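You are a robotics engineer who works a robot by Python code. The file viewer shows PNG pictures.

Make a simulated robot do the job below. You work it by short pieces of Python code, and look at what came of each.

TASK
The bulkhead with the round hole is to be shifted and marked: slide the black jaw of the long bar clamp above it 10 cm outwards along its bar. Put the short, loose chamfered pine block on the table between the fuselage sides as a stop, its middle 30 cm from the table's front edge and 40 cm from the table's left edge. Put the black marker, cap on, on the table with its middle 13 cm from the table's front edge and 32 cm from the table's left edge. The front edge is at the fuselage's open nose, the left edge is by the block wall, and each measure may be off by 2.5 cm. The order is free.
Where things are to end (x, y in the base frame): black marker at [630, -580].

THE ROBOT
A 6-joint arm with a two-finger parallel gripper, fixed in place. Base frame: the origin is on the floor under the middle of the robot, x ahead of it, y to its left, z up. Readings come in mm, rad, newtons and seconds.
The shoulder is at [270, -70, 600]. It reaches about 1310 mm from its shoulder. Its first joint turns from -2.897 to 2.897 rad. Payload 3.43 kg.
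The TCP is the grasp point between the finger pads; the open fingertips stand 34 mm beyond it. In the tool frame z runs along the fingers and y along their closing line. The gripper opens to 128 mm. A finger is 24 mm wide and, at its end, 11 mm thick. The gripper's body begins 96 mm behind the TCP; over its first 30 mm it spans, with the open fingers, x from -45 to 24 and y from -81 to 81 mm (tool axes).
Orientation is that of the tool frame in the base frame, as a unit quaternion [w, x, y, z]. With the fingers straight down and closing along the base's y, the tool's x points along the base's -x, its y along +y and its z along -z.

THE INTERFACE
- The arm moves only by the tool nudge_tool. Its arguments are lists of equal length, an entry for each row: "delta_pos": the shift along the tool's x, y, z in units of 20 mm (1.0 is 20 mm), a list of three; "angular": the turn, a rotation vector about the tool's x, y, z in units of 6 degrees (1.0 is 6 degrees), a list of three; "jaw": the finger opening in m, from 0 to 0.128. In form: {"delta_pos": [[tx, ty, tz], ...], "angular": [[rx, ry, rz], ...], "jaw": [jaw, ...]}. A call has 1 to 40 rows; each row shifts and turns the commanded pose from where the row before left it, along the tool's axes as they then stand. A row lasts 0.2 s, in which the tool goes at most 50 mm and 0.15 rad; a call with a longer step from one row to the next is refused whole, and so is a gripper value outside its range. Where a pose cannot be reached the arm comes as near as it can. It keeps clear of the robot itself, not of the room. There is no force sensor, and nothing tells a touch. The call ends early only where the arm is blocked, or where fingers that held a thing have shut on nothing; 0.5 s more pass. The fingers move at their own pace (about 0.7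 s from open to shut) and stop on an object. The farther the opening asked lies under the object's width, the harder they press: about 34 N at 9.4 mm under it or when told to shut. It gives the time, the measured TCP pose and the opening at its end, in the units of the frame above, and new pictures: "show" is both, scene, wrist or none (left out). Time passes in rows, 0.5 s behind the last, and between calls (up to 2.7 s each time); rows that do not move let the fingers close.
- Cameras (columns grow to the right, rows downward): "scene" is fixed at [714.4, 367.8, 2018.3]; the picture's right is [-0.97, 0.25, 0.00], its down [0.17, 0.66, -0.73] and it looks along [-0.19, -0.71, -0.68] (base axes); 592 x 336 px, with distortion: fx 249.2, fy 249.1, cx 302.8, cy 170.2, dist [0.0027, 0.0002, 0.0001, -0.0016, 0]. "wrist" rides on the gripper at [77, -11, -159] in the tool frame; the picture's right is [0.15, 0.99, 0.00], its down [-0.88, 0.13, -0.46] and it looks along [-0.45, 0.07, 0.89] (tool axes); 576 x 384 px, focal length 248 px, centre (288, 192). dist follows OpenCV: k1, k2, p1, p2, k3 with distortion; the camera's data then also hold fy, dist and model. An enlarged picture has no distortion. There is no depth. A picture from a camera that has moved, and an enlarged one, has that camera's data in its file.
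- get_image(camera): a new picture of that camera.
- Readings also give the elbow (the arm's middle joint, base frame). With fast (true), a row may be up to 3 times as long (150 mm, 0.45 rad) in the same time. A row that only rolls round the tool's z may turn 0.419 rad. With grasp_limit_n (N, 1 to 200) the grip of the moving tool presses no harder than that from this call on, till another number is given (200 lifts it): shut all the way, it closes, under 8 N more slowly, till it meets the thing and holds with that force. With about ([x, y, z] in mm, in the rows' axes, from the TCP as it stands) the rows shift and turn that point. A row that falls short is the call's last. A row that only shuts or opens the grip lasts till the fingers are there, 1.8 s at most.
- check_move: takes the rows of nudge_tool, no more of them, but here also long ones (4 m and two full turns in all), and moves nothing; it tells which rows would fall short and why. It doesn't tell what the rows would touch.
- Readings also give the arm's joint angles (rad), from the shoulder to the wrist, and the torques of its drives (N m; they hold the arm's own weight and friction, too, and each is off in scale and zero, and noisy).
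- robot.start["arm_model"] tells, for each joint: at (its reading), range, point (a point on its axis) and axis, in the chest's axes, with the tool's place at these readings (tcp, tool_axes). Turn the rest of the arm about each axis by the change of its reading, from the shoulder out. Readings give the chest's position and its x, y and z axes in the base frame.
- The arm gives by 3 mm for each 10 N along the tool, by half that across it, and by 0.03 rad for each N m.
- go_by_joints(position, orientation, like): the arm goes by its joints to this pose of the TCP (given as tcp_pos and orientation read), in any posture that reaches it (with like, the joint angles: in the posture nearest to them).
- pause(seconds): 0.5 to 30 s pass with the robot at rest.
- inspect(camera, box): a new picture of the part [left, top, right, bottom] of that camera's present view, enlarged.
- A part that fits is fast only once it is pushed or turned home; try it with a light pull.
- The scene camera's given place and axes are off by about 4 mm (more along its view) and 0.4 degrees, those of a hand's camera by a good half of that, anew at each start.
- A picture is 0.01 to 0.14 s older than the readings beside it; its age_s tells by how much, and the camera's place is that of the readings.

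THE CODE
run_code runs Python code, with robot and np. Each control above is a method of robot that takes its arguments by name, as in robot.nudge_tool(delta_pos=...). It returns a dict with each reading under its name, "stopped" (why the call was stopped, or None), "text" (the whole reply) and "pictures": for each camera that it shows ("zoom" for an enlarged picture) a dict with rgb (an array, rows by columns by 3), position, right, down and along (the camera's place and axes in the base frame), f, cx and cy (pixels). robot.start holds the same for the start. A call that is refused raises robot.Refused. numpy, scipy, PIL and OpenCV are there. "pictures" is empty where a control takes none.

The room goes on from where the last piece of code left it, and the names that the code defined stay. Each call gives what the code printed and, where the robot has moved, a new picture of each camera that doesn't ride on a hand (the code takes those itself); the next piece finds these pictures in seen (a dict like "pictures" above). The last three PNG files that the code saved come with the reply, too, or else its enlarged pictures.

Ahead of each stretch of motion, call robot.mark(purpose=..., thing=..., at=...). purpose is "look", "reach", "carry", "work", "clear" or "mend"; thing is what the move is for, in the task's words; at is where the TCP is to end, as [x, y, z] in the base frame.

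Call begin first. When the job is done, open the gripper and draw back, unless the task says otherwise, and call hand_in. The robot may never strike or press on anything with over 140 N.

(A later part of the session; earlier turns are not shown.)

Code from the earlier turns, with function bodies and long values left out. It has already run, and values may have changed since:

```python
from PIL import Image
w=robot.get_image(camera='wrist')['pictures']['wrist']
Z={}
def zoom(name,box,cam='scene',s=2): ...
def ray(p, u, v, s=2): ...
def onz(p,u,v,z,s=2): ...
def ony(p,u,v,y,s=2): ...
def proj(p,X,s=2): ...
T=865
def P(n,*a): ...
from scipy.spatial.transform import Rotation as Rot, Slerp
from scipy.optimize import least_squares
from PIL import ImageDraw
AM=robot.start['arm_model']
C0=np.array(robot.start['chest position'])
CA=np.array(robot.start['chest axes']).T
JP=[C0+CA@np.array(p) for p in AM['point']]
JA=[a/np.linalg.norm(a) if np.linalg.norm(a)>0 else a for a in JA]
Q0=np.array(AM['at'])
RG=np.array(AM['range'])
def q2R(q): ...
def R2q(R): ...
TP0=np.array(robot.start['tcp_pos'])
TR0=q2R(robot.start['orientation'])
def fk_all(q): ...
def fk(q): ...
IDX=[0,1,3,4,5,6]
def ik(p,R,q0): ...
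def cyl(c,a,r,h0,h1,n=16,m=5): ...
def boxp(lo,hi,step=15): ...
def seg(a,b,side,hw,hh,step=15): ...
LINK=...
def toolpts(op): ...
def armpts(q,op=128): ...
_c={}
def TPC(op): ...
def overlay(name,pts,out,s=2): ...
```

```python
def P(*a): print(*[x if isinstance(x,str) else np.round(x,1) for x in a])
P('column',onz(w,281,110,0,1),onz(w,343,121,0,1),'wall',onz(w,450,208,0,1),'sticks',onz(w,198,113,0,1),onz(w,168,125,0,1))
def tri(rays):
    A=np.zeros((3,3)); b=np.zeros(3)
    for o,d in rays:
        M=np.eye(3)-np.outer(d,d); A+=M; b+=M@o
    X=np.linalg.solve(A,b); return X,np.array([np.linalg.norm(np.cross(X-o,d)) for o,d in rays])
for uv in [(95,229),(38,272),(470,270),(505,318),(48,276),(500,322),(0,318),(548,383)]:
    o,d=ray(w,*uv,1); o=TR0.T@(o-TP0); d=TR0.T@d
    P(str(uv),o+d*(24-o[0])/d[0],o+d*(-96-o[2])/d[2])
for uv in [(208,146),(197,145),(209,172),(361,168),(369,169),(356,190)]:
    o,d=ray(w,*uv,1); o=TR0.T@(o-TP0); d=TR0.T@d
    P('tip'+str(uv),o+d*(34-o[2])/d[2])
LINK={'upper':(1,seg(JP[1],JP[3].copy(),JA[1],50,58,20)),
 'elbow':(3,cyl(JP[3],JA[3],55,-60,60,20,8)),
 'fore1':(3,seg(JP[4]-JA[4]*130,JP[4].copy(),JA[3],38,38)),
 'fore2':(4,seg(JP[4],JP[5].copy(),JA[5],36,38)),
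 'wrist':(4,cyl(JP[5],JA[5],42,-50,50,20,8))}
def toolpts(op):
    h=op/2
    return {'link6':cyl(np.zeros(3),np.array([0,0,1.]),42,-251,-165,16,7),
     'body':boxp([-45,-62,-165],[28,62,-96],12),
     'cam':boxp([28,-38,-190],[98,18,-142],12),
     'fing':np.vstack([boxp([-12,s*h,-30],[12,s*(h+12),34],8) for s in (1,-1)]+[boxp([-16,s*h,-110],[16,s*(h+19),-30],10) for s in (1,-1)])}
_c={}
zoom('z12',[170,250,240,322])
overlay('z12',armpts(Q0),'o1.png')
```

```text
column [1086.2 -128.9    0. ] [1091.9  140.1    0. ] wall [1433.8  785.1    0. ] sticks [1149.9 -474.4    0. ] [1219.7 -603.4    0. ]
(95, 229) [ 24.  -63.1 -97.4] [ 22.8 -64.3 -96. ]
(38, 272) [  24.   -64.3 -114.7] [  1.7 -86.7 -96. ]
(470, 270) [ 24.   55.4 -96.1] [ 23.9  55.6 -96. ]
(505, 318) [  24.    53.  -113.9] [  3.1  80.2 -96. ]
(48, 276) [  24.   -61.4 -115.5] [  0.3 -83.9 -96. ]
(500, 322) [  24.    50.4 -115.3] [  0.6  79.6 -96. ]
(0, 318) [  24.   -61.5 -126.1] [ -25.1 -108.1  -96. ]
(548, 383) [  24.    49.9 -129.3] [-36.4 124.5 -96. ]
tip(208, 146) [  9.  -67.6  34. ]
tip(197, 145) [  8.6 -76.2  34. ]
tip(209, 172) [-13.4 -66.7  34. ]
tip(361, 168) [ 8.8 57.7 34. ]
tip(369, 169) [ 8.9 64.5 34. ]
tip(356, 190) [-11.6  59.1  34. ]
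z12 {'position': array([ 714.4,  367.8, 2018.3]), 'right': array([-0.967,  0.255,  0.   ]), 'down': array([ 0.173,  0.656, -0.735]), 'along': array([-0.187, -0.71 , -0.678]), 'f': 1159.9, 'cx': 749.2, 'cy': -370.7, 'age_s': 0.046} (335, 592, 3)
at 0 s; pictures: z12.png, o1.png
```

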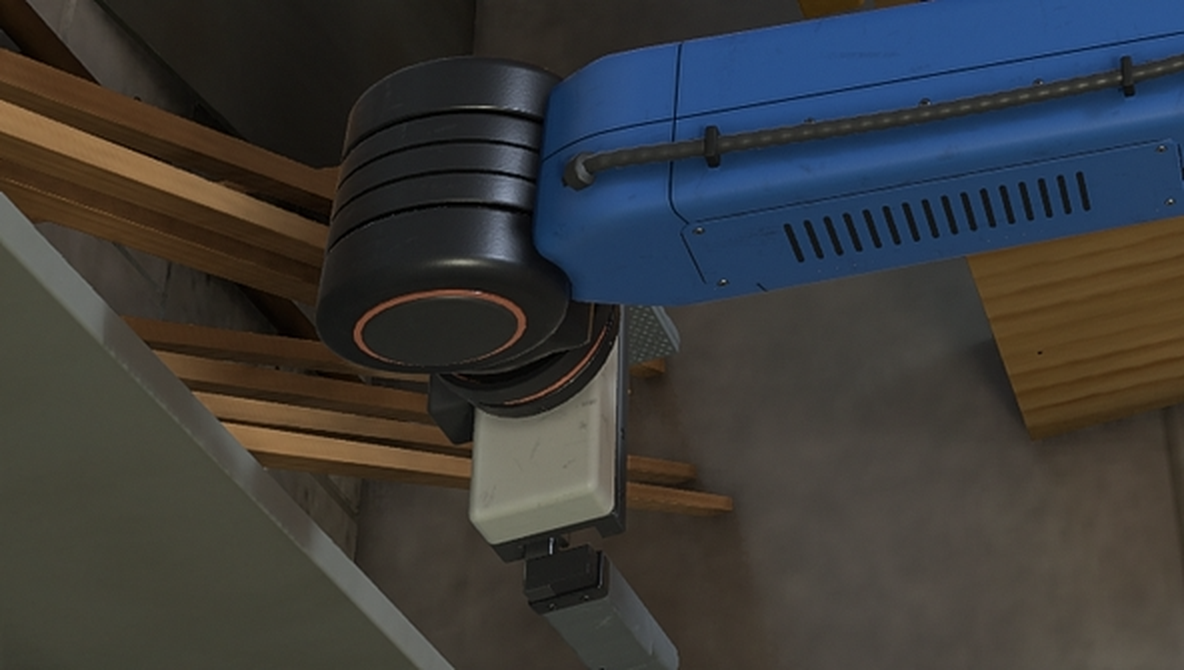

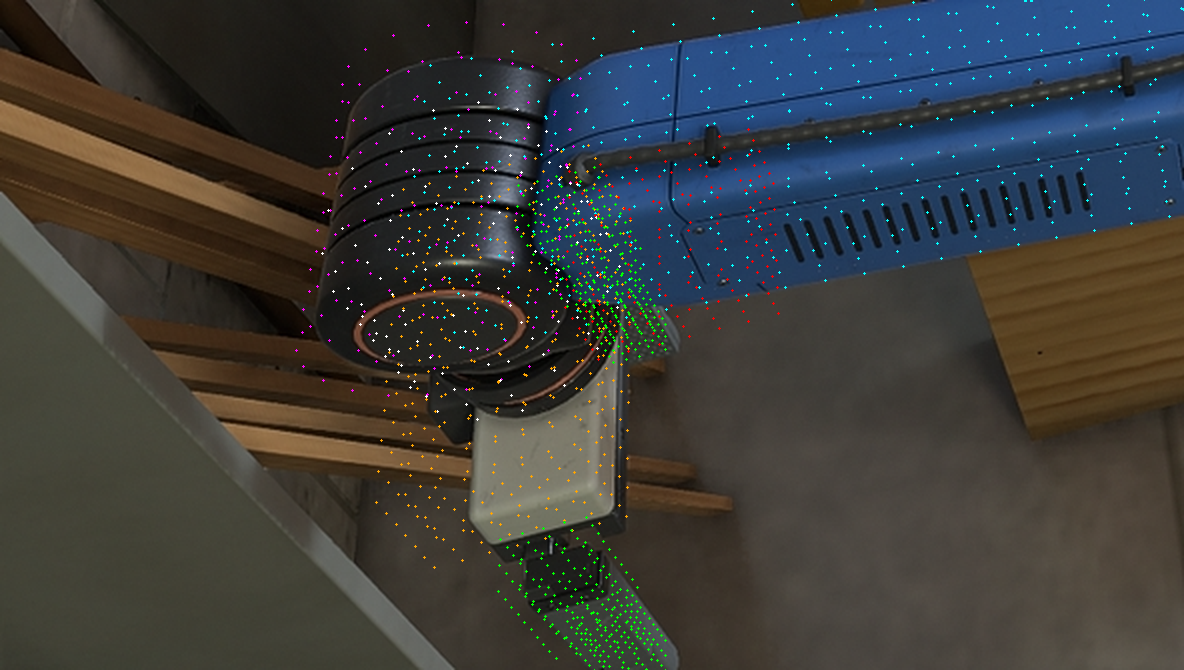

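```python
def obb(a,b,th,z0,z1):
    a=np.array(a,float); b=np.array(b,float); d=b-a; L=np.linalg.norm(d); d/=L
    R=np.array([[d[0],d[1],0],[-d[1],d[0],0],[0,0,1]]); c=np.r_[(a+b)/2,(z0+z1)/2]
    return c,R,np.array([L/2,th/2,(z1-z0)/2])
ENV={'table':obb([525,-448],[525,-3000],854,0,T),
 'left':obb([714,-474],[755,-900],8,T,1370),
 'right':obb([253,-468],[205,-900],8,T,1365),
 'bulk':obb([205,-890],[753,-890],8,T,1370),
 'rail':obb([922,-450],[922,-2000],56,T,T+20),
 'batten':obb([728,-483],[770,-867],18,T,T+14),
 'column':obb([1260,-135],[1260,145],350,0,3000)}
def sd(X,o):
    c,R,h=o; q=np.abs((X-c)@R.T)-h
    return np.linalg.norm(np.maximum(q,0),axis=1)+np.minimum(q.max(axis=1),0)
def clear(q,op,skip=(('fing','table'),),extra=None,n=2):
    A=armpts(q,op)
    if extra is not None:
        p,R=fk(q); A['held']=extra@R.T+p
    out=[(round(float(sd(v,o).min()),1),k,e) for k,v in A.items() for e,o in ENV.items() if (k,e) not in skip]
    return sorted(out)[:n]
def Rdown(az):
    # tool x (camera side) points to azimuth az (deg)
    a=np.radians(az); x=np.array([np.cos(a),np.sin(a),0]); z=np.array([0,0,-1.]); return np.array([x,np.cross(z,x),z]).T
def Rt(az,pitch=0,roll=0):
    return Rdown(az)@Rot.from_euler('x',roll,degrees=True).as_matrix()@Rot.from_euler('y',pitch,degrees=True).as_matrix()
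mc=np.array([827,-533,T+11.])
for az in (130,115,100,-50):
  for pitch in (-20,-10,0,10):
    for roll in (0,10,15,20):
        rr=roll if az>0 else -roll
        R=Rt(az,pitch,rr); p=mc-R[:,2]*27
        q,e=ik(p,R,[0.7,.3,0,1.3,0,1.5,0 if az>0 else 2.9])
        print(az,pitch,roll,np.round(R[:,2],2),round(e,3),np.round(q,2),clear(q,45))
```

```text
3] 0.0 [ 0.59  0.19  0.    1.52 -0.28  1.15  0.32] [(24.9, 'body', 'left'), (30.2, 'wrist', 'left')]
130 -20 15 [ 0.03 -0.42 -0.91] 0.0 [ 0.56  0.2   0.    1.51 -0.37  1.19  0.36] [(33.2, 'fing', 'rail'), (37.4, 'body', 'left')]
130 -20 20 [-0.03 -0.47 -0.88] 0.0 [ 0.53  0.21  0.    1.51 -0.46  1.22  0.4 ] [(33.3, 'fing', 'rail'), (46.0, 'body', 'left')]
130 -10 0 [ 0.11 -0.13 -0.98] 0.0 [ 0.68  0.25  0.    1.4  -0.04  1.32  0.2 ] [(-1.8, 'fore2', 'left'), (7.4, 'cam', 'left')]
130 -10 10 [-0.02 -0.24 -0.97] 0.0 [ 0.61  0.27  0.    1.38 -0.22  1.37  0.28] [(31.5, 'fore2', 'left'), (32.8, 'fing', 'rail')]
130 -10 15 [-0.08 -0.3  -0.95] 0.0 [ 0.58  0.28  0.    1.37 -0.3   1.4   0.31] [(32.0, 'fing', 'rail'), (47.8, 'cam', 'left')]
130 -10 20 [-0.15 -0.35 -0.93] 0.0 [ 0.55  0.29  0.    1.37 -0.39  1.43  0.34] [(30.8, 'fing', 'rail'), (48.6, 'fing', 'batten')]
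130 0 0 [ 0.  0. -1.] 0.0 [ 0.69  0.34  0.    1.25 -0.    1.54  0.18] [(-4.0, 'fore2', 'left'), (16.0, 'cam', 'left')]
130 0 10 [-0.13 -0.11 -0.98] 0.0 [ 0.63  0.36  0.    1.23 -0.17  1.59  0.25] [(23.2, 'fore2', 'left'), (31.0, 'fing', 'rail')]
130 0 15 [-0.2  -0.17 -0.97] 0.0 [ 0.59  0.37  0.    1.23 -0.25  1.61  0.28] [(29.6, 'fing', 'rail'), (39.7, 'fore2', 'left')]
130 0 20 [-0.26 -0.22 -0.94] 0.0 [ 0.56  0.39  0.    1.22 -0.33  1.64  0.3 ] [(27.6, 'fing', 'rail'), (48.4, 'fing', 'batten')]
130 10 0 [-0.11  0.13 -0.98] 0.0 [0.7  0.44 0.   1.11 0.03 1.76 0.17] [(-3.0, 'fore2', 'left'), (31.5, 'fing', 'rail')]
130 10 10 [-0.24  0.02 -0.97] 0.0 [ 0.64  0.46  0.    1.09 -0.13  1.8   0.23] [(16.3, 'fore2', 'left'), (28.7, 'fing', 'rail')]
130 10 15 [-0.31 -0.03 -0.95] 0.0 [ 0.61  0.47  0.    1.08 -0.21  1.82  0.25] [(26.5, 'fing', 'rail'), (29.8, 'fore2', 'left')]
130 10 20 [-0.37 -0.08 -0.93] 0.0 [ 0.58  0.48  0.    1.08 -0.29  1.84  0.28] [(24.2, 'fing', 'rail'), (44.8, 'fore2', 'left')]
115 -20 0 [ 0.14 -0.31 -0.94] 0.0 [ 0.63  0.18  0.    1.51 -0.19  1.14  0.56] [(11.5, 'wrist', 'left'), (13.7, 'body', 'left')]
115 -20 10 [-0.   -0.38 -0.93] 0.0 [ 0.57  0.22  0.    1.46 -0.35  1.26  0.61] [(30.8, 'fing', 'rail'), (39.8, 'body', 'left')]
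115 -20 15 [-0.08 -0.41 -0.91] 0.0 [ 0.54  0.25  0.    1.44 -0.42  1.31  0.63] [(30.0, 'fing', 'rail'), (46.9, 'fing', 'batten')]
115 -20 20 [-0.15 -0.45 -0.88] 0.0 [ 0.51  0.27  0.    1.43 -0.49  1.37  0.64] [(28.5, 'fing', 'rail'), (47.0, 'fing', 'batten')]
115 -10 0 [ 0.07 -0.16 -0.98] 0.0 [ 0.66  0.26  0.    1.38 -0.08  1.34  0.49] [(6.2, 'fore2', 'left'), (22.3, 'wrist', 'left')]
115 -10 10 [-0.08 -0.23 -0.97] 0.0 [ 0.6   0.3   0.    1.33 -0.24  1.45  0.54] [(29.7, 'fing', 'rail'), (37.1, 'fore2', 'left')]
115 -10 15 [-0.16 -0.27 -0.95] 0.0 [ 0.57  0.32  0.    1.31 -0.32  1.5   0.56] [(28.3, 'fing', 'rail'), (46.8, 'fing', 'batten')]
115 -10 20 [-0.23 -0.3  -0.93] 0.0 [ 0.54  0.35  0.    1.29 -0.39  1.55  0.58] [(26.5, 'fing', 'rail'), (47.0, 'fing', 'batten')]
115 0 0 [ 0.  0. -1.] 0.0 [ 0.69  0.34  0.    1.25 -0.    1.54  0.44] [(-4.0, 'fore2', 'left'), (30.7, 'fing', 'rail')]
115 0 10 [-0.16 -0.07 -0.98] 0.0 [ 0.63  0.39  0.    1.2  -0.15  1.64  0.5 ] [(20.2, 'fore2', 'left'), (28.4, 'fing', 'rail')]
115 0 15 [-0.23 -0.11 -0.97] 0.0 [ 0.6   0.41  0.    1.17 -0.23  1.69  0.52] [(26.8, 'fing', 'rail'), (34.6, 'fore2', 'left')]
115 0 20 [-0.31 -0.14 -0.94] 0.0 [ 0.58  0.43  0.    1.15 -0.3   1.74  0.53] [(24.5, 'fing', 'rail'), (47.2, 'fing', 'batten')]
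115 10 0 [-0.07  0.16 -0.98] 0.0 [0.72 0.43 0.   1.12 0.07 1.74 0.42] [(-4.0, 'fore2', 'left'), (29.8, 'fing', 'rail')]
115 10 10 [-0.23  0.09 -0.97] 0.0 [ 0.66  0.48  0.    1.06 -0.08  1.83  0.48] [(4.4, 'fore2', 'left'), (26.9, 'fing', 'rail')]
115 10 15 [-0.3   0.05 -0.95] 0.0 [ 0.64  0.5   0.    1.04 -0.15  1.88  0.49] [(17.9, 'fore2', 'left'), (24.7, 'fing', 'rail')]
115 10 20 [-0.38  0.02 -0.93] 0.0 [ 0.61  0.52  0.    1.01 -0.22  1.93  0.51] [(22.3, 'fing', 'rail'), (30.8, 'fore2', 'left')]
100 -20 0 [ 0.06 -0.34 -0.94] 0.0 [ 0.6   0.21  0.    1.47 -0.27  1.22  0.86] [(30.7, 'fing', 'rail'), (35.1, 'body', 'left')]
100 -20 10 [-0.1  -0.37 -0.93] 0.0 [ 0.55  0.27  0.    1.4  -0.38  1.37  0.87] [(29.5, 'fing', 'rail'), (47.6, 'fing', 'batten')]
100 -20 15 [-0.18 -0.38 -0.91] 0.0 [ 0.53  0.3   0.    1.36 -0.44  1.45  0.87] [(27.9, 'fing', 'rail'), (47.4, 'fing', 'batten')]
100 -20 20 [-0.26 -0.39 -0.88] 0.0 [ 0.51  0.34  0.    1.33 -0.49  1.52  0.86] [(25.8, 'fing', 'rail'), (47.4, 'fing', 'batten')]
100 -10 0 [ 0.03 -0.17 -0.98] 0.0 [ 0.64  0.27  0.    1.36 -0.12  1.38  0.77] [(13.9, 'fore2', 'left'), (30.8, 'fing', 'rail')]
100 -10 10 [-0.14 -0.2  -0.97] 0.0 [ 0.6   0.34  0.    1.28 -0.25  1.53  0.8 ] [(29.2, 'fing', 'rail'), (39.6, 'fore2', 'left')]
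100 -10 15 [-0.22 -0.22 -0.95] 0.0 [ 0.57  0.37  0.    1.24 -0.31  1.6   0.8 ] [(27.2, 'fing', 'rail'), (47.7, 'fing', 'batten')]
100 -10 20 [-0.3  -0.23 -0.93] 0.0 [ 0.55  0.4   0.    1.21 -0.37  1.67  0.8 ] [(24.9, 'fing', 'rail'), (47.9, 'fing', 'batten')]
100 0 0 [ 0.  0. -1.] 0.0 [ 0.69  0.34  0.    1.25 -0.    1.54  0.71] [(-3.8, 'fore2', 'left'), (30.9, 'fing', 'rail')]
100 0 10 [-0.17 -0.03 -0.98] 0.0 [ 0.64  0.41  0.    1.16 -0.13  1.69  0.75] [(15.7, 'fore2', 'left'), (28.5, 'fing', 'rail')]
100 0 15 [-0.25 -0.04 -0.97] 0.0 [ 0.62  0.44  0.    1.12 -0.19  1.76  0.76] [(26.6, 'fing', 'rail'), (26.9, 'fore2', 'left')]
100 0 20 [-0.34 -0.06 -0.94] 0.0 [ 0.6   0.48  0.    1.08 -0.25  1.83  0.76] [(24.1, 'fing', 'rail'), (38.1, 'fore2', 'left')]
100 10 0 [-0.03  0.17 -0.98] 0.0 [0.73 0.42 0.   1.14 0.11 1.71 0.67] [(-3.7, 'fore2', 'left'), (30.7, 'fing', 'rail')]
100 10 10 [-0.2   0.14 -0.97] 0.0 [ 0.68  0.48  0.    1.05 -0.02  1.85  0.72] [(-3.2, 'fore2', 'left'), (27.8, 'fing', 'rail')]
100 10 15 [-0.28  0.13 -0.95] 0.0 [ 0.66  0.52  0.    1.   -0.08  1.92  0.74] [(7.4, 'fore2', 'left'), (25.7, 'fing', 'rail')]
100 10 20 [-0.36  0.11 -0.93] 0.0 [ 0.64  0.55  0.    0.96 -0.14  1.99  0.75] [(16.1, 'fore2', 'left'), (23.2, 'fing', 'rail')]
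-50 -20 0 [-0.22  0.26 -0.94] 0.309 [0.72 0.55 0.   0.96 0.06 1.98 3.  ] [(-3.5, 'fore2', 'left'), (36.0, 'fing', 'rail')]
-50 -20 10 [-0.34  0.16 -0.93] 0.356 [ 0.66  0.57  0.    0.93 -0.1   2.01  3.  ] [(4.1, 'fore2', 'left'), (30.4, 'fing', 'rail')]
-50 -20 15 [-0.41  0.11 -0.91] 0.377 [ 0.63  0.58  0.    0.92 -0.18  2.01  3.  ] [(19.2, 'fore2', 'left'), (24.4, 'fing', 'rail')]
-50 -20 20 [-0.47  0.06 -0.88] 0.398 [ 0.61  0.59  0.    0.92 -0.26  2.01  3.  ] [(18.0, 'fing', 'rail'), (31.5, 'fore2', 'left')]
-50 -10 0 [-0.11  0.13 -0.98] 0.308 [0.71 0.45 0.   1.1  0.03 1.77 3.  ] [(-4.0, 'fore2', 'left'), (37.7, 'fing', 'rail')]
-50 -10 10 [-0.24  0.02 -0.97] 0.363 [ 0.65  0.47  0.    1.08 -0.13  1.81  3.  ] [(12.2, 'fore2', 'left'), (36.0, 'fing', 'rail')]
-50 -10 15 [-0.31 -0.03 -0.95] 0.388 [ 0.62  0.48  0.    1.07 -0.21  1.83  3.  ] [(27.2, 'fore2', 'left'), (34.4, 'fing', 'rail')]
-50 -10 20 [-0.37 -0.08 -0.93] 0.41 [ 0.59  0.49  0.    1.06 -0.29  1.85  3.  ] [(32.4, 'fing', 'rail'), (41.5, 'fore2', 'left')]
-50 0 0 [ 0.  0. -1.] 0.316 [0.7  0.35 0.   1.24 0.   1.55 3.  ] [(-3.8, 'fore2', 'left'), (28.7, 'body', 'left')]
-50 0 10 [-0.13 -0.11 -0.98] 0.381 [ 0.63  0.37  0.    1.22 -0.17  1.6   3.  ] [(21.3, 'fore2', 'left'), (38.9, 'fing', 'rail')]
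-50 0 15 [-0.2  -0.17 -0.97] 0.41 [ 0.6   0.38  0.    1.21 -0.25  1.62  3.  ] [(36.5, 'fore2', 'left'), (38.1, 'fing', 'rail')]
-50 0 20 [-0.26 -0.22 -0.94] 0.436 [ 0.57  0.39  0.    1.21 -0.33  1.65  3.  ] [(36.8, 'fing', 'rail'), (52.6, 'fore2', 'left')]
-50 10 0 [ 0.11 -0.13 -0.98] 0.333 [ 0.68  0.26  0.    1.38 -0.03  1.33  3.  ] [(-3.5, 'fore2', 'left'), (10.3, 'body', 'left')]
-50 10 10 [-0.02 -0.24 -0.97] 0.41 [ 0.62  0.28  0.    1.36 -0.21  1.38  3.  ] [(28.5, 'fore2', 'left'), (36.8, 'body', 'left')]
-50 10 15 [-0.08 -0.3  -0.95] 0.443 [ 0.58  0.29  0.    1.36 -0.3   1.41  3.  ] [(41.8, 'fing', 'rail'), (45.8, 'fore2', 'left')]
-50 10 20 [-0.15 -0.35 -0.93] 0.474 [ 0.55  0.3   0.    1.35 -0.39  1.44  3.  ] [(41.3, 'fing', 'rail'), (56.7, 'fing', 'batten')]
at 0 s; pictures: none, as the robot has not moved
```

```python
from scipy.interpolate import CubicSpline, PchipInterpolator
from scipy.spatial.transform import RotationSpline
ST=robot.start
def cur(): return np.array(ST['tcp_pos'],float),q2R(ST['orientation'])
def path(wps,v=42,wv=0.125,ease=True,start=None):
    p0,R0=cur() if start is None else start
    ps=np.array([p0]+[np.array(a[0],float) for a in wps]); Rs=Rot.from_matrix(np.array([R0]+[a[1] for a in wps]))
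    d=[max(np.linalg.norm(ps[i+1]-ps[i])/v,(Rs[i].inv()*Rs[i+1]).magnitude()/wv,1e-3) for i in range(len(ps)-1)]
    s=np.r_[0,np.cumsum(d)]
    fp=PchipInterpolator(s,ps); fr=Slerp(s,Rs) if len(ps)==2 else RotationSpline(s,Rs)
    u=np.linspace(0,s[-1],600); X=fp(u); RR=fr(u)
    c=np.r_[0,np.cumsum(np.maximum(np.linalg.norm(np.diff(X,axis=0),axis=1)/v,(RR[:-1].inv()*RR[1:]).magnitude()/wv))]
    n=1
    while True:
        k=np.arange(n); wt=np.minimum(1,np.minimum(k+.7,n-1-k+.7)/2.2) if ease else np.ones(n)
        if wt.sum()>=c[-1]: break
        n+=1
    uu=np.clip(np.interp(np.cumsum(wt)/wt.sum()*c[-1],c,u),0,s[-1])
    return [(fp(a),fr(a).as_matrix()) for a in uu]
def rows(poses,jaw,start=None):
    p,R=cur() if start is None else start; dp=[];an=[]
    for p1,R1 in poses:
        dp.append((R.T@(p1-p)/20).tolist()); an.append((np.degrees(Rot.from_matrix(R.T@R1).as_rotvec())/6).tolist()); p,R=p1,R1
    j=[jaw/1000]*len(dp) if np.isscalar(jaw) else [float(a)/1000 for a in jaw]
    return dict(delta_pos=dp,angular=an,jaw=j)
def sim(poses,op,q=None,extra=None,skip=(('fing','table'),('held','table')),verbose=True):
    q=np.array(ST['joint angles']) if q is None else q; worst=(1e9,)
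    for i,(p,R) in enumerate(poses):
        q,e=ik(p,R,q); c=clear(q,op if np.isscalar(op) else op[i],skip,extra)
        worst=min(worst,c[0])
        if verbose: print(i,np.round(p),np.round(q[IDX],2),'ERR %.3f'%e if e>1e-3 else '',c)
    if not verbose: print('worst',worst)
    return q
def go(poses,jaw,show='none',**kw):
    global ST
    ST=robot.nudge_tool(**rows(poses,jaw),show=show,**kw)
    p,R=cur(); P('at',p,'err',p-poses[-1][0],'deg',np.degrees(Rot.from_matrix(poses[-1][1].T@R).as_rotvec()),'open',ST['opening'],str(ST['stopped']))
    print(ST['joint angles'],ST['joint torques'])
    return ST
Rm=Rt(128,-10,10); pre=mc-Rm[:,2]*(27+95)
pl=path([(np.array([900,-340,1000.]),Rt(148,-6,6)),(pre,Rm)])
sim(pl,128)
print(robot.check_move(**rows(pl,60))['text'])
zoom('f1',[150,120,270,200],'wrist'); zoom('f2',[320,140,440,220],'wrist')
```

```text
0 [ 988. -121.  932.] [ 0.07  0.34  1.2  -0.01  1.6  -0.04]  [(50.5, 'body', 'column'), (54.5, 'wrist', 'column')]
1 [ 978. -147.  945.] [ 0.1   0.32  1.2  -0.02  1.61 -0.01]  [(57.5, 'body', 'column'), (65.0, 'wrist', 'column')]
2 [ 965. -180.  961.] [ 0.14  0.3   1.2  -0.04  1.62  0.03]  [(67.0, 'body', 'column'), (78.6, 'wrist', 'column')]
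3 [ 951. -214.  975.] [ 0.19  0.28  1.19 -0.06  1.62  0.06]  [(80.9, 'body', 'column'), (94.5, 'wrist', 'column')]
4 [ 937. -249.  986.] [ 0.23  0.27  1.19 -0.07  1.63  0.1 ]  [(106.4, 'body', 'column'), (112.5, 'fing', 'column')]
5 [ 923. -284.  995.] [ 0.28  0.26  1.19 -0.09  1.63  0.14]  [(121.3, 'fing', 'rail'), (135.8, 'fing', 'column')]
6 [ 908. -320.  999.] [ 0.33  0.25  1.19 -0.11  1.62  0.17]  [(104.7, 'fing', 'rail'), (163.7, 'fing', 'left')]
7 [ 893. -356. 1000.] [ 0.38  0.25  1.2  -0.13  1.61  0.2 ]  [(97.9, 'fing', 'rail'), (130.7, 'fing', 'left')]
8 [ 878. -392. 1000.] [ 0.43  0.25  1.2  -0.15  1.6   0.22]  [(100.8, 'fing', 'left'), (101.7, 'fing', 'rail')]
9 [ 863. -428.  999.] [ 0.48  0.25  1.2  -0.18  1.59  0.25]  [(76.6, 'fing', 'left'), (90.1, 'body', 'left')]
10 [ 847. -464.  997.] [ 0.53  0.26  1.19 -0.2   1.58  0.27]  [(55.4, 'fing', 'left'), (66.6, 'body', 'left')]
11 [ 835. -492.  995.] [ 0.56  0.27  1.18 -0.21  1.58  0.29]  [(39.3, 'fing', 'left'), (52.6, 'body', 'left')]
12 [ 830. -503.  994.] [ 0.58  0.27  1.18 -0.22  1.57  0.3 ]  [(32.8, 'fing', 'left'), (46.9, 'body', 'left')]
every row is in reach
f1 {'position': array([ 917.5, -124. , 1083.8]), 'right': array([-0.147,  0.989, -0.   ]), 'down': array([0.881, 0.131, 0.455]), 'along': array([ 0.45 ,  0.067, -0.891]), 'f': 1188.2, 'cx': 662.4, 'cy': 345.6, 'age_s': 0.043} (384, 576, 3)
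f2 {'position': array([ 917.5, -124. , 1083.8]), 'right': array([-0.147,  0.989, -0.   ]), 'down': array([0.881, 0.131, 0.455]), 'along': array([ 0.45 ,  0.067, -0.891]), 'f': 1188.2, 'cx': -153.6, 'cy': 249.6, 'age_s': 0.043} (384, 576, 3)
at 0 s; pictures: scene, f1.png, f2.png
```

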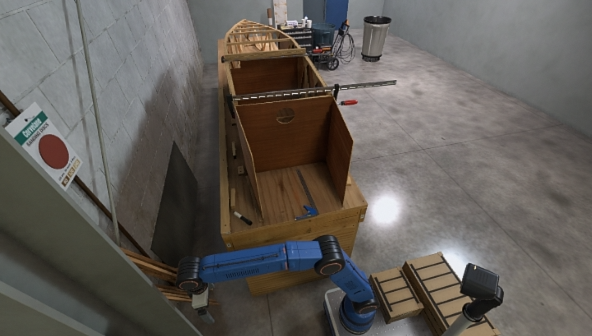

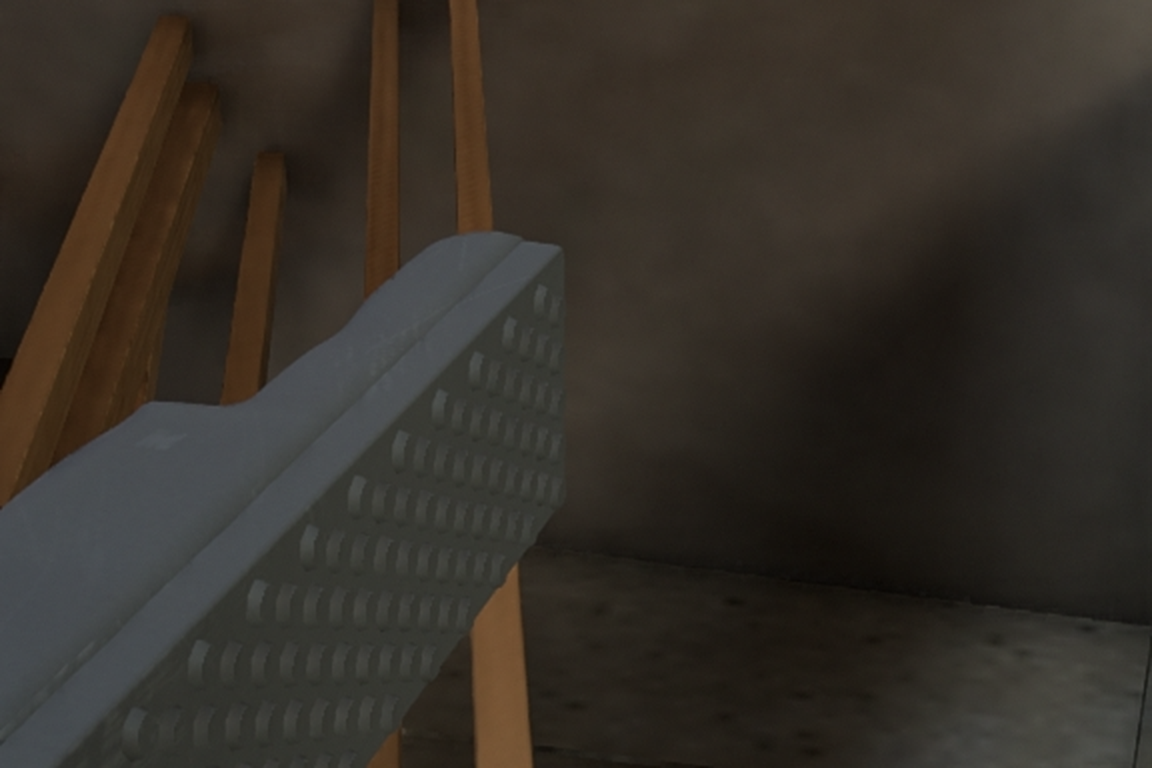

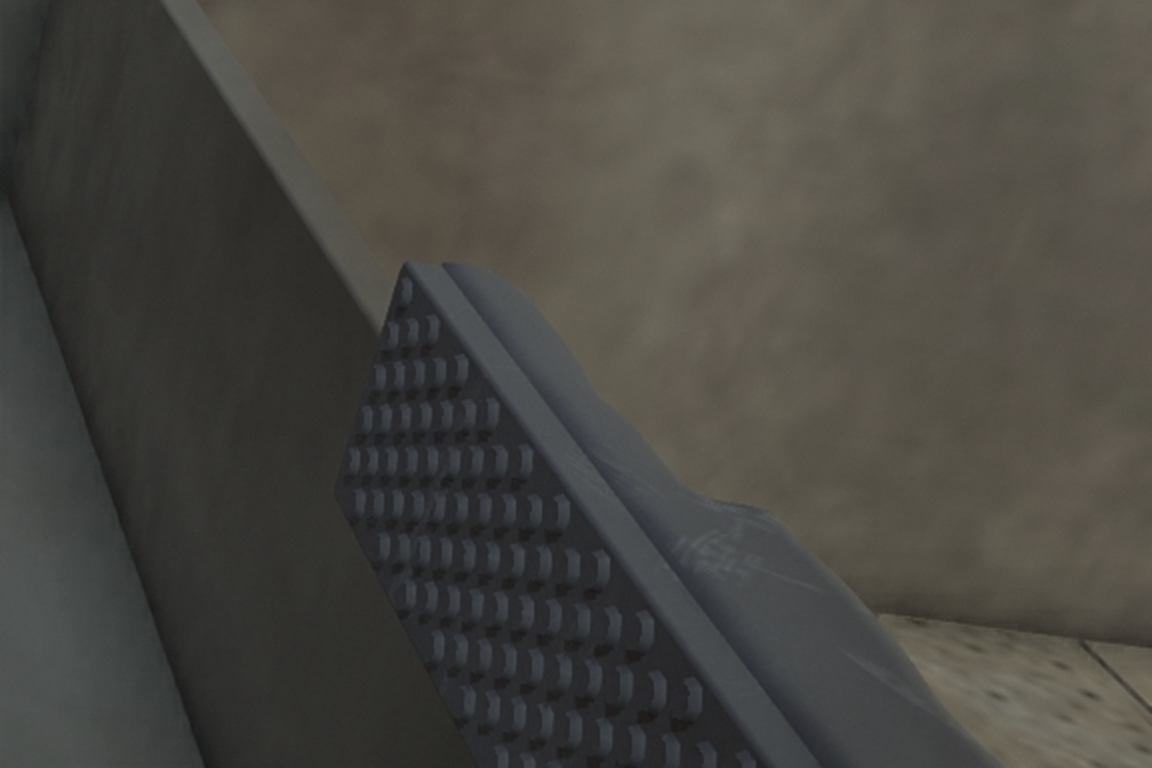

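```python
for n,uv in [('f1',(564,246)),('f1',(566,503)),('f2',(406,262)),('f2',(334,492))]:
    o,d=ray(Z[n],*uv); o=TR0.T@(o-TP0); d=TR0.T@d
    P('tip',o+d*(34-o[2])/d[2])
TC={}
def wpic(name,s=2):
    z=robot.get_image(camera='wrist')['pictures']['wrist']; Z[name]=z; TC[name]=cur()
    im=Image.fromarray(z['rgb']); im.resize((im.width*s,im.height*s),Image.LANCZOS).save(name+'.png')
def wz(name,box):
    z=robot.inspect(camera='wrist',box=box)['pictures']['zoom']; Z[name]=z; TC[name]=cur()
    im=Image.fromarray(z['rgb']); im.resize((im.width*2,im.height*2),Image.LANCZOS).save(name+'.png')
for n in ('f1','f2','w0'): TC[n]=cur()
wz('w0a',[0,0,210,140])
robot.mark(purpose='reach',thing='black marker',at=(mc-Rm[:,2]*27).round().tolist())
go(pl,46)
wpic('w1')
zoom('s1',[190,150,366,250])
```

```text
tip [  9.4 -67.   34. ]
tip [-13.7 -66.8  34. ]
tip [ 9.6 58.5 34. ]
tip [-12.9  58.4  34. ]
at [ 828.7 -502.8  997.3] err [-1.7  0.7  3. ] deg [ 0.1 -0.   0.1] open 45.7 None
[0.579, 0.271, 0.0, 1.178, -0.223, 1.578, 0.298] [0.24, -34.42, -1.11, -15.02, -0.18, 0.15, -0.06]
s1 {'position': array([ 714.4,  367.8, 2018.3]), 'right': array([-0.967,  0.255,  0.   ]), 'down': array([ 0.173,  0.656, -0.735]), 'along': array([-0.187, -0.71 , -0.678]), 'f': 833.2, 'cx': 378.2, 'cy': 67.5, 'age_s': 0.023} (335, 592, 3)
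at 4 s; pictures: scene, w0a.png, w1.png, s1.png
```

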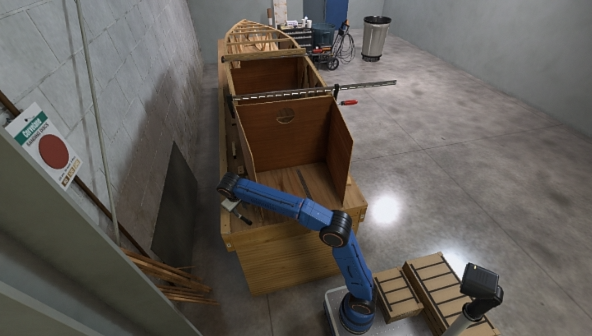

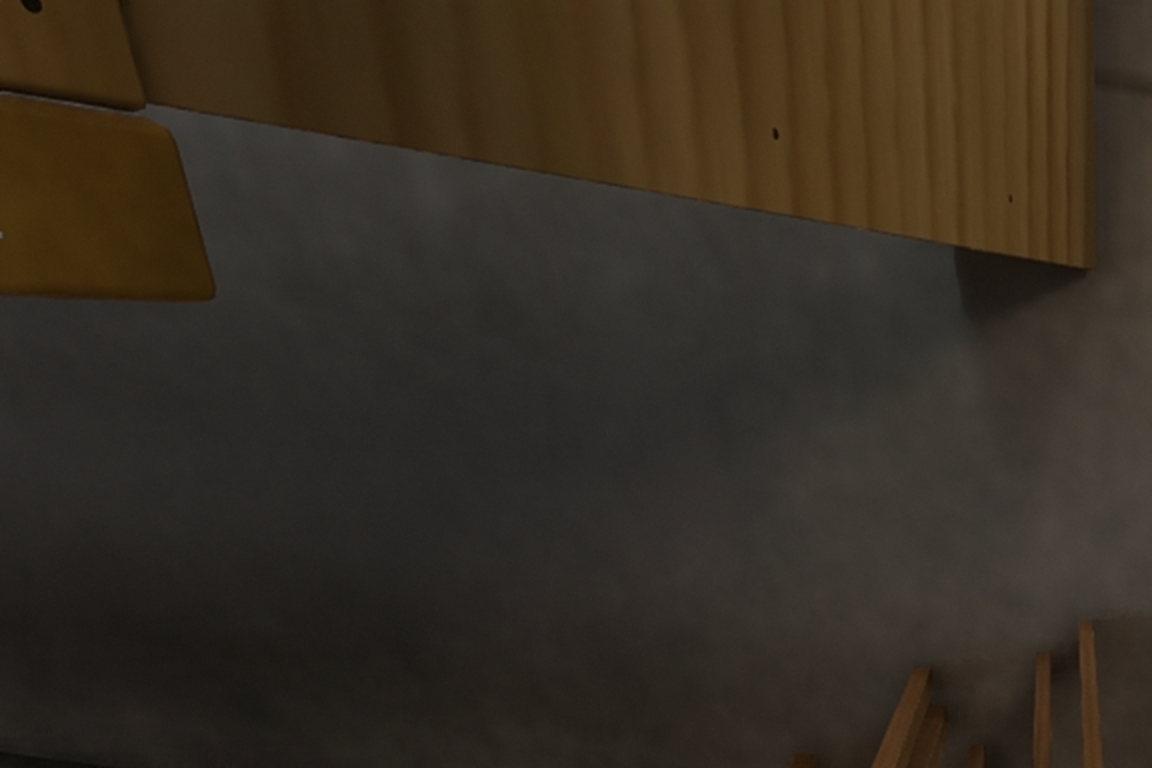

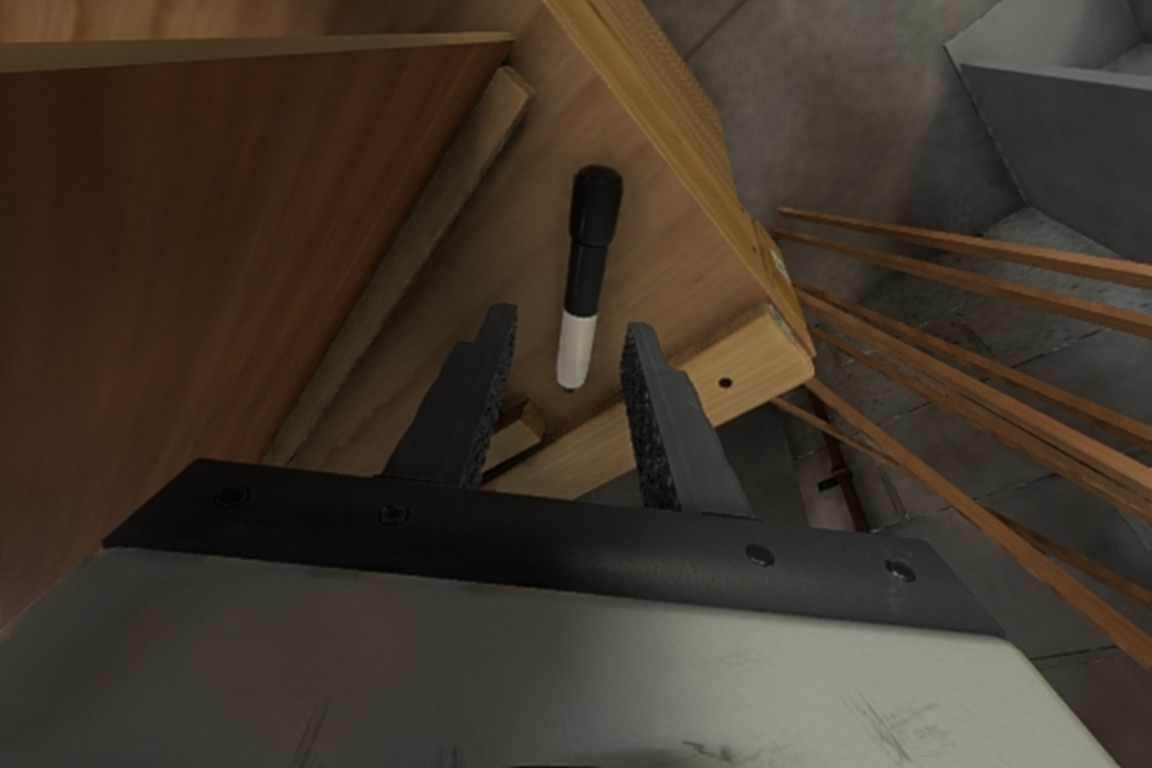

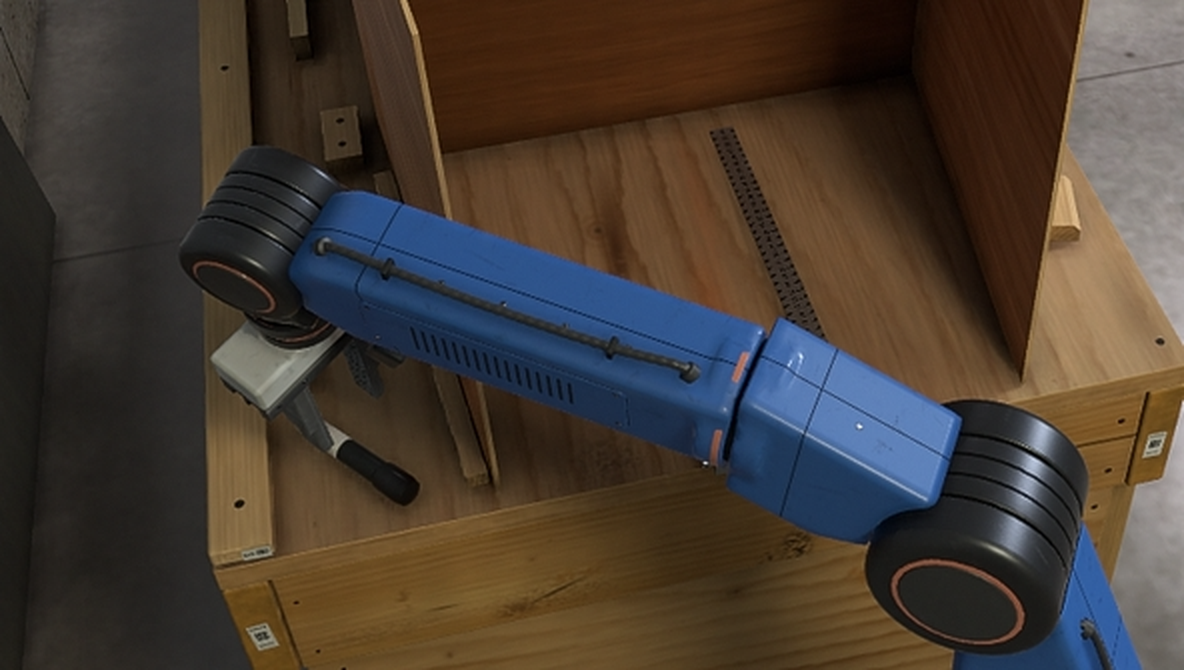

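```python
wz('w1a',[220,0,400,120]); wz('w1b',[235,110,415,230])
zoom('s2',[210,190,300,241])
for n,a,b in [('screw',(244,601),(726,383)),('side corner',(703,574),(513,42)),('batten top',(648,553),(530,93)),('marker tail',(343,443),(569,391)),('blk',(308,372),(536,437))]:
    P(n,*tri([ray(Z['z1'],*a),ray(Z['w1'],*b)]))
```

```text
s2 {'position': array([ 714.4,  367.8, 2018.3]), 'right': array([-0.967,  0.255,  0.   ]), 'down': array([ 0.173,  0.656, -0.735]), 'along': array([-0.187, -0.71 , -0.678]), 'f': 1634.2, 'cx': 608.7, 'cy': -129.9, 'age_s': 0.023} (335, 592, 3)
screw [ 919.3 -496.4  896.4] [4.4 4.4]
side corner [ 717.6 -484.   853.5] [2.6 2.6]
batten top [ 740.8 -488.   873. ] [2.8 2.8]
marker tail [ 869.9 -572.7  899.8] [4.1 4.1]
blk [ 879.9 -607.3  913.2] [2.8 2.8]
at 4 s; pictures: w1a.png, w1b.png, s2.png
```

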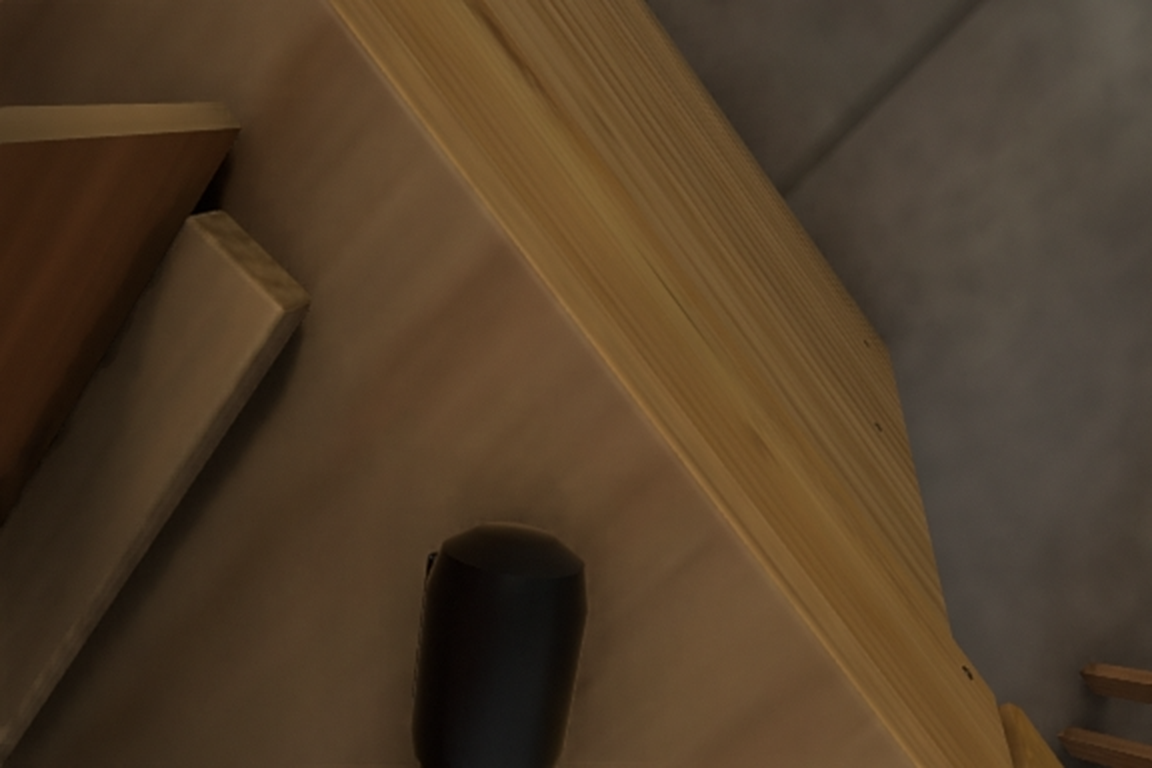

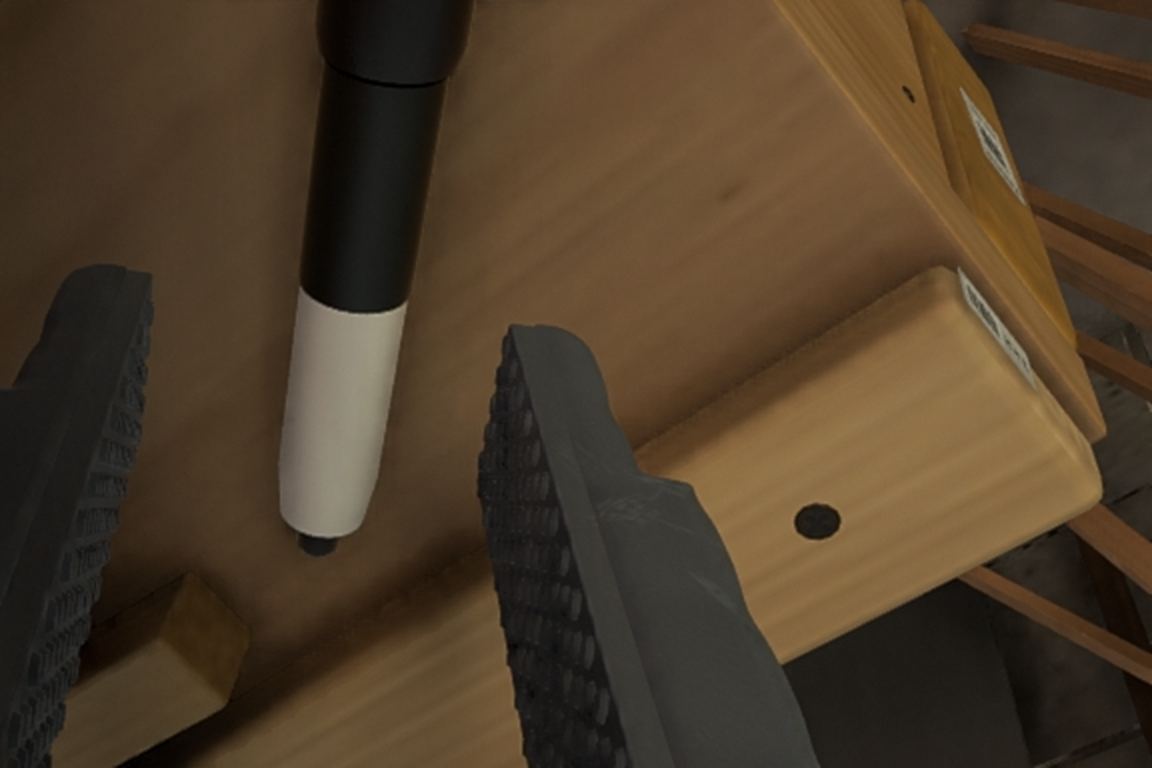

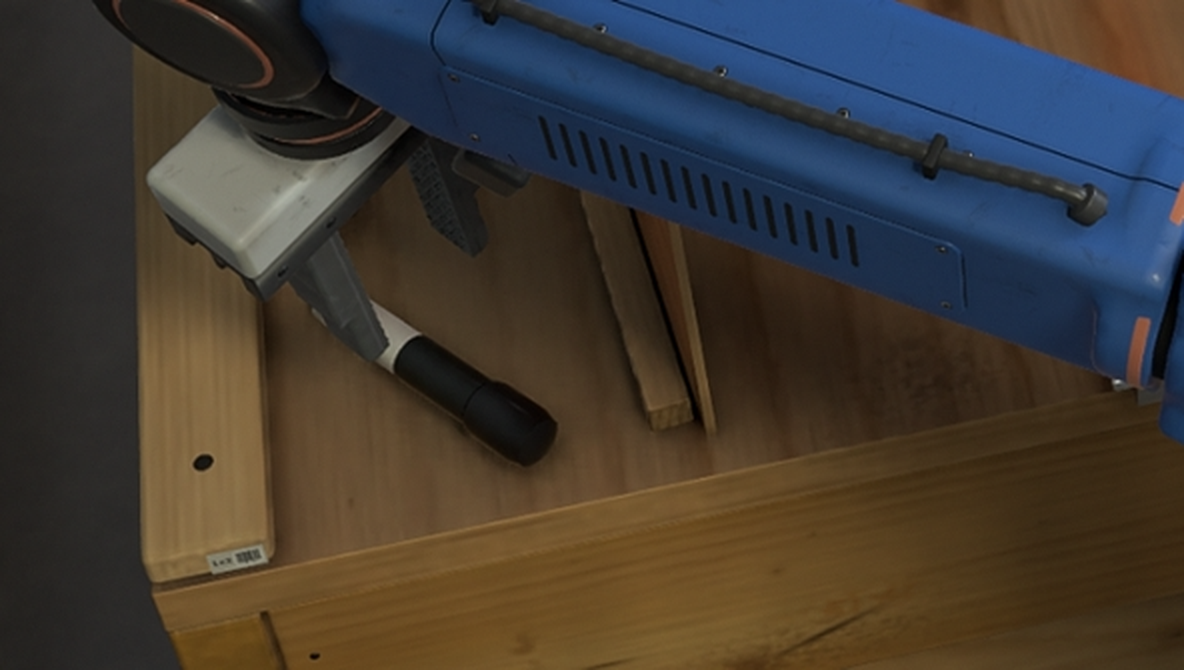

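```python
CAL=np.zeros(12)
def cam(n,c=None):
    c=CAL if c is None else c; z=Z[n]
    M=np.array([z['right'],z['down'],z['along']],float).T; o=np.array(z['position'],float)
    if n in TC: return o+TC[n][1]@c[6:9], M@Rot.from_rotvec(np.radians(c[9:12])).as_matrix()
    return o+M@c[0:3], M@Rot.from_rotvec(np.radians(c[3:6])).as_matrix()
def pr(n,X,c=None):
    o,M=cam(n,c); z=Z[n]; d=(np.array(X,float)-o)@M
    return np.stack([z['cx']+z['f']*d[...,0]/d[...,2],z['cy']+z['f']*d[...,1]/d[...,2]],-1)*2-0.5
def ry(n,u,v):
    o,M=cam(n); z=Z[n]; d=M@np.array([((u+.5)/2-z['cx'])/z['f'],((v+.5)/2-z['cy'])/z['f'],1]); return o,d/np.linalg.norm(d)
def on(n,u,v,val,ax=2):
    o,d=ry(n,u,v); return o+d*(val-o[ax])/d[ax]
def tr(*obs): return tri([ry(*a) for a in obs])
PTS={'screw':[('z1',244,601),('s2',203,462),('w1b',817,521)],
'Tside':[('z1',702,574),('w1a',240,129)],
'battop':[('z1',648,553),('s2',647,413),('w1a',286,311)],
'Tbat':[('z1',655,572),('s2',654,430),('w1a',310,301)],
'Tcorner':[('s2',153,594),('w1b',1105,434)],
'apron':[('s2',315,656),('w1b',908,94),('w1a',967,673)],
'Tb1':[('z1',361,398),('w1b',192,572)],'Tb2':[('z1',316,402),('w1b',249,630)],'b3':[('z1',308,373),('w1b',227,704)],
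'Ffloor':[('z6',318,646),('w0a',1093,268),('w1a',887,350)],
'nail':[('z6',326,586),('w0a',1011,199),('w1a',866,343)],
'TcornerR':[('z4',991,410)]}
p1,R1=TC['w1']
KN=[('f1',564,246,TP0+TR0@[12,-64,34]),('f1',566,503,TP0+TR0@[-12,-64,34]),('f2',406,262,TP0+TR0@[12,64,34]),('f2',334,492,TP0+TR0@[-12,64,34]),
 ('w1b',152,273,p1+R1@[12,-23,34]),('w1b',511,324,p1+R1@[12,23,34]),('s2',474,257,p1+R1@[12,-23,34]),('s2',388,345,p1+R1@[12,23,34])]
def bundle():
    global CAL
    names=list(PTS); X0=[tr(*PTS[n])[0] if len({a[0] in TC for a in PTS[n]})>1 or len({tuple(Z[a[0]]['position']) for a in PTS[n]})>1 else on(*PTS[n][0],865) for n in names]
    def res(x):
        c=x[:12]; Tz=x[12]; X=x[13:].reshape(-1,3); r=list(c/np.array([3,3,6,.3,.3,.3,2.5,2.5,2.5,.25,.25,.25]))
        for n,Xi in zip(names,X):
            for im,u,v in PTS[n]: r+=list((pr(im,Xi,c)-[u,v])/(4 if im in TC else 1.5))
            if n[0]=='T': r.append((Xi[2]-Tz)/.5)
            if n[0]=='F': r.append(Xi[2]/3)
        for im,u,v,Xk in KN: r+=list((pr(im,Xk,c)-[u,v])/(8 if im in TC else 4))
        a=X[names.index('Tcorner')]; b=X[names.index('TcornerR')]
        r+=[(a[0]-950)/5,(a[1]+450)/5,(a[1]-b[1])/4]
        return np.array(r)
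    s=least_squares(res,np.r_[CAL,865,np.ravel(X0)],loss='soft_l1')
    cov=np.linalg.inv(s.jac.T@s.jac); CAL=s.x[:12]
    print('cal',np.round(CAL,2),'T',s.x[12],'+-',cov[12,12]**.5,'cost',s.cost,len(s.fun))
    for n,Xi in zip(names,s.x[13:].reshape(-1,3)): P(n,Xi,*[pr(im,Xi)-[u,v] for im,u,v in PTS[n]])
    P('known',*[pr(im,Xk)-[u,v] for im,u,v,Xk in KN])
    return s.x[12]
Tn=bundle()
P('band',*tr(('z1',429,502),('w1b',353,293)));P('tail',*tr(('z1',345,445),('w1b',317,540)))
P('w',on('w1b',300,287,Tn+11),on('w1b',407,302,Tn+11),'tail',on('w1b',317,540,Tn+10),'cap end',on('w1a',512,552,Tn+13),'capseam',on('w1b',325,62,Tn+12),on('w1b',447,78,Tn+12))
```

```text
cal [-1.32 -0.09  1.45  0.05 -0.4  -0.09  4.37  2.43 -3.43 -0.22  0.2  -0.01] T 876.1352337766758 +- 2.1581110202242555 cost 53.29530557838277 96
screw [ 926.3 -495.3  895.7] [-0.3 -0.6] [0.3 0.5] [-0.  0.]
Tside [ 725.3 -471.5  876.2] [-0.2  1.1] [-2.   0.5]
battop [ 747.5 -478.8  890.3] [-0.   1.2] [ 0.2 -1.3] [0.5 0.2]
Tbat [ 746.6 -479.2  876.1] [-1.5 -0.5] [-0.7  0.7] [-3.8 -3.3]
Tcorner [ 951.2 -450.8  876.1] [0.2 0.1] [0.2 0.5]
apron [ 900.1 -453.1  806. ] [0.7 0.2] [-6.1 -2.1] [ 30.9 122.9]
Tb1 [ 872.  -616.4  876.2] [-1.  -0.4] [-0.6 -5. ]
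Tb2 [ 892.6 -618.8  876.1] [0.5 0.4] [-0.1  2.4]
b3 [ 891.4 -614.1  904. ] [-0.1 -0.5] [ 0.9 -1.1]
Ffloor [ 911.8 -459.7    0.5] [0.7 0.2] [0.2 1.1] [-0.2  1.5]
nail [ 883.  -458.8  152.3] [-0.3 -0.2] [ 1.1 -0. ] [-0.7 -0.5]
TcornerR [ 114.6 -449.7  876.1] [-0.  -0.1]
known [ 8.2 -0.9] [4.8 3. ] [7.1 1.5] [ 4.6 11.1] [-13.5  -8.6] [-18.7  -8.7] [ 3.8 -2.1] [ 8.7 -6.1]
band [ 842.7 -536.7  886.3] [0.1 0.1]
tail [ 879.3 -581.5  885.3] [0.2 0.2]
w [ 835.4 -543.2  887.1] [ 849.8 -529.5  887.1] tail [ 879.1 -581.2  886.1] cap end [ 793.  -476.1  889.1] capseam [ 808.  -510.2  888.1] [ 823.  -496.2  888.1]
at 4 s; pictures: none, as the robot has not moved
```

```python
for n in ('f1','w1','w1b'):
    p,R=TC[n]; print(n,R.T@(Z[n]['position']-p),R.T@Z[n]['along'],R.T@Z[n]['right'],Z[n]['f'],Z[n]['cx'],Z[n]['cy'])
r=robot.get_image(camera='wrist'); print(r.keys()); print(r['text'])
PTS['apron']=PTS['apron'][:2]
Tn=bundle()
print(fk(np.array(ST['joint angles']))[0],ST['tcp_pos'])
wz('w1c',[240,135,336,199])
```

```text
f1 [  74.915  -13.1   -157.35 ] [-0.452  0.067  0.89 ] [0.147 0.989 0.   ] 1188.2 662.4 345.6
w1 [  74.063   -9.984 -157.5  ] [-0.451  0.066  0.89 ] [0.148 0.989 0.001] 247.5 288.0 192.0
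w1b [  74.063   -9.984 -157.5  ] [-0.451  0.066  0.89 ] [0.148 0.989 0.001] 792.1 169.6 262.4
dict_keys(['stopped', 'text', 'taken', 'pictures'])
taken
cal [-1.36 -0.14  1.32  0.05 -0.39 -0.07  4.39  2.41 -3.42 -0.22  0.2  -0.02] T 876.2305065507339 +- 2.154982022189974 cost 15.701954374990466 94
screw [ 926.4 -495.4  895.7] [-0.2 -0.5] [0.3 0.6] [-0.1  0.7]
Tside [ 725.4 -471.5  876.3] [-0.1  1.1] [-1.7  0.6]
battop [ 747.5 -478.7  890.6] [0.  1.1] [ 0.3 -1.4] [0.8 0.3]
Tbat [ 746.6 -479.2  876.2] [-1.4 -0.5] [-0.6  0.7] [-3.5 -2.9]
Tcorner [ 951.2 -450.8  876.2] [0.4 0.2] [0.4 1.2]
apron [ 900.3 -452.1  808. ] [-0.2 -0.1] [-0.2 -0.8]
Tb1 [ 872.  -616.4  876.3] [-1.  -0.3] [-0.7 -4.5]
Tb2 [ 892.6 -618.8  876.2] [0.5 0.4] [-0.1  2.9]
b3 [ 891.5 -614.3  903.9] [-0.1 -0.4] [ 0.7 -0.9]
Ffloor [ 911.9 -459.7    0.5] [0.8 0.2] [0.1 1.1] [-0.   1.7]
nail [ 883.1 -458.8  152.3] [-0.2 -0.2] [ 1.1 -0. ] [-0.5 -0.3]
TcornerR [ 114.7 -449.5  876.2] [-0.  -0.1]
known [ 8.2 -0.9] [4.8 2.9] [7.1 1.7] [ 4.6 11.4] [-13.5  -8.6] [-18.7  -8.6] [ 4. -2.] [ 8.9 -5.9]
[ 828.182 -503.456  997.669] [828.7, -502.8, 997.3]
at 4 s; pictures: w1c.png
```

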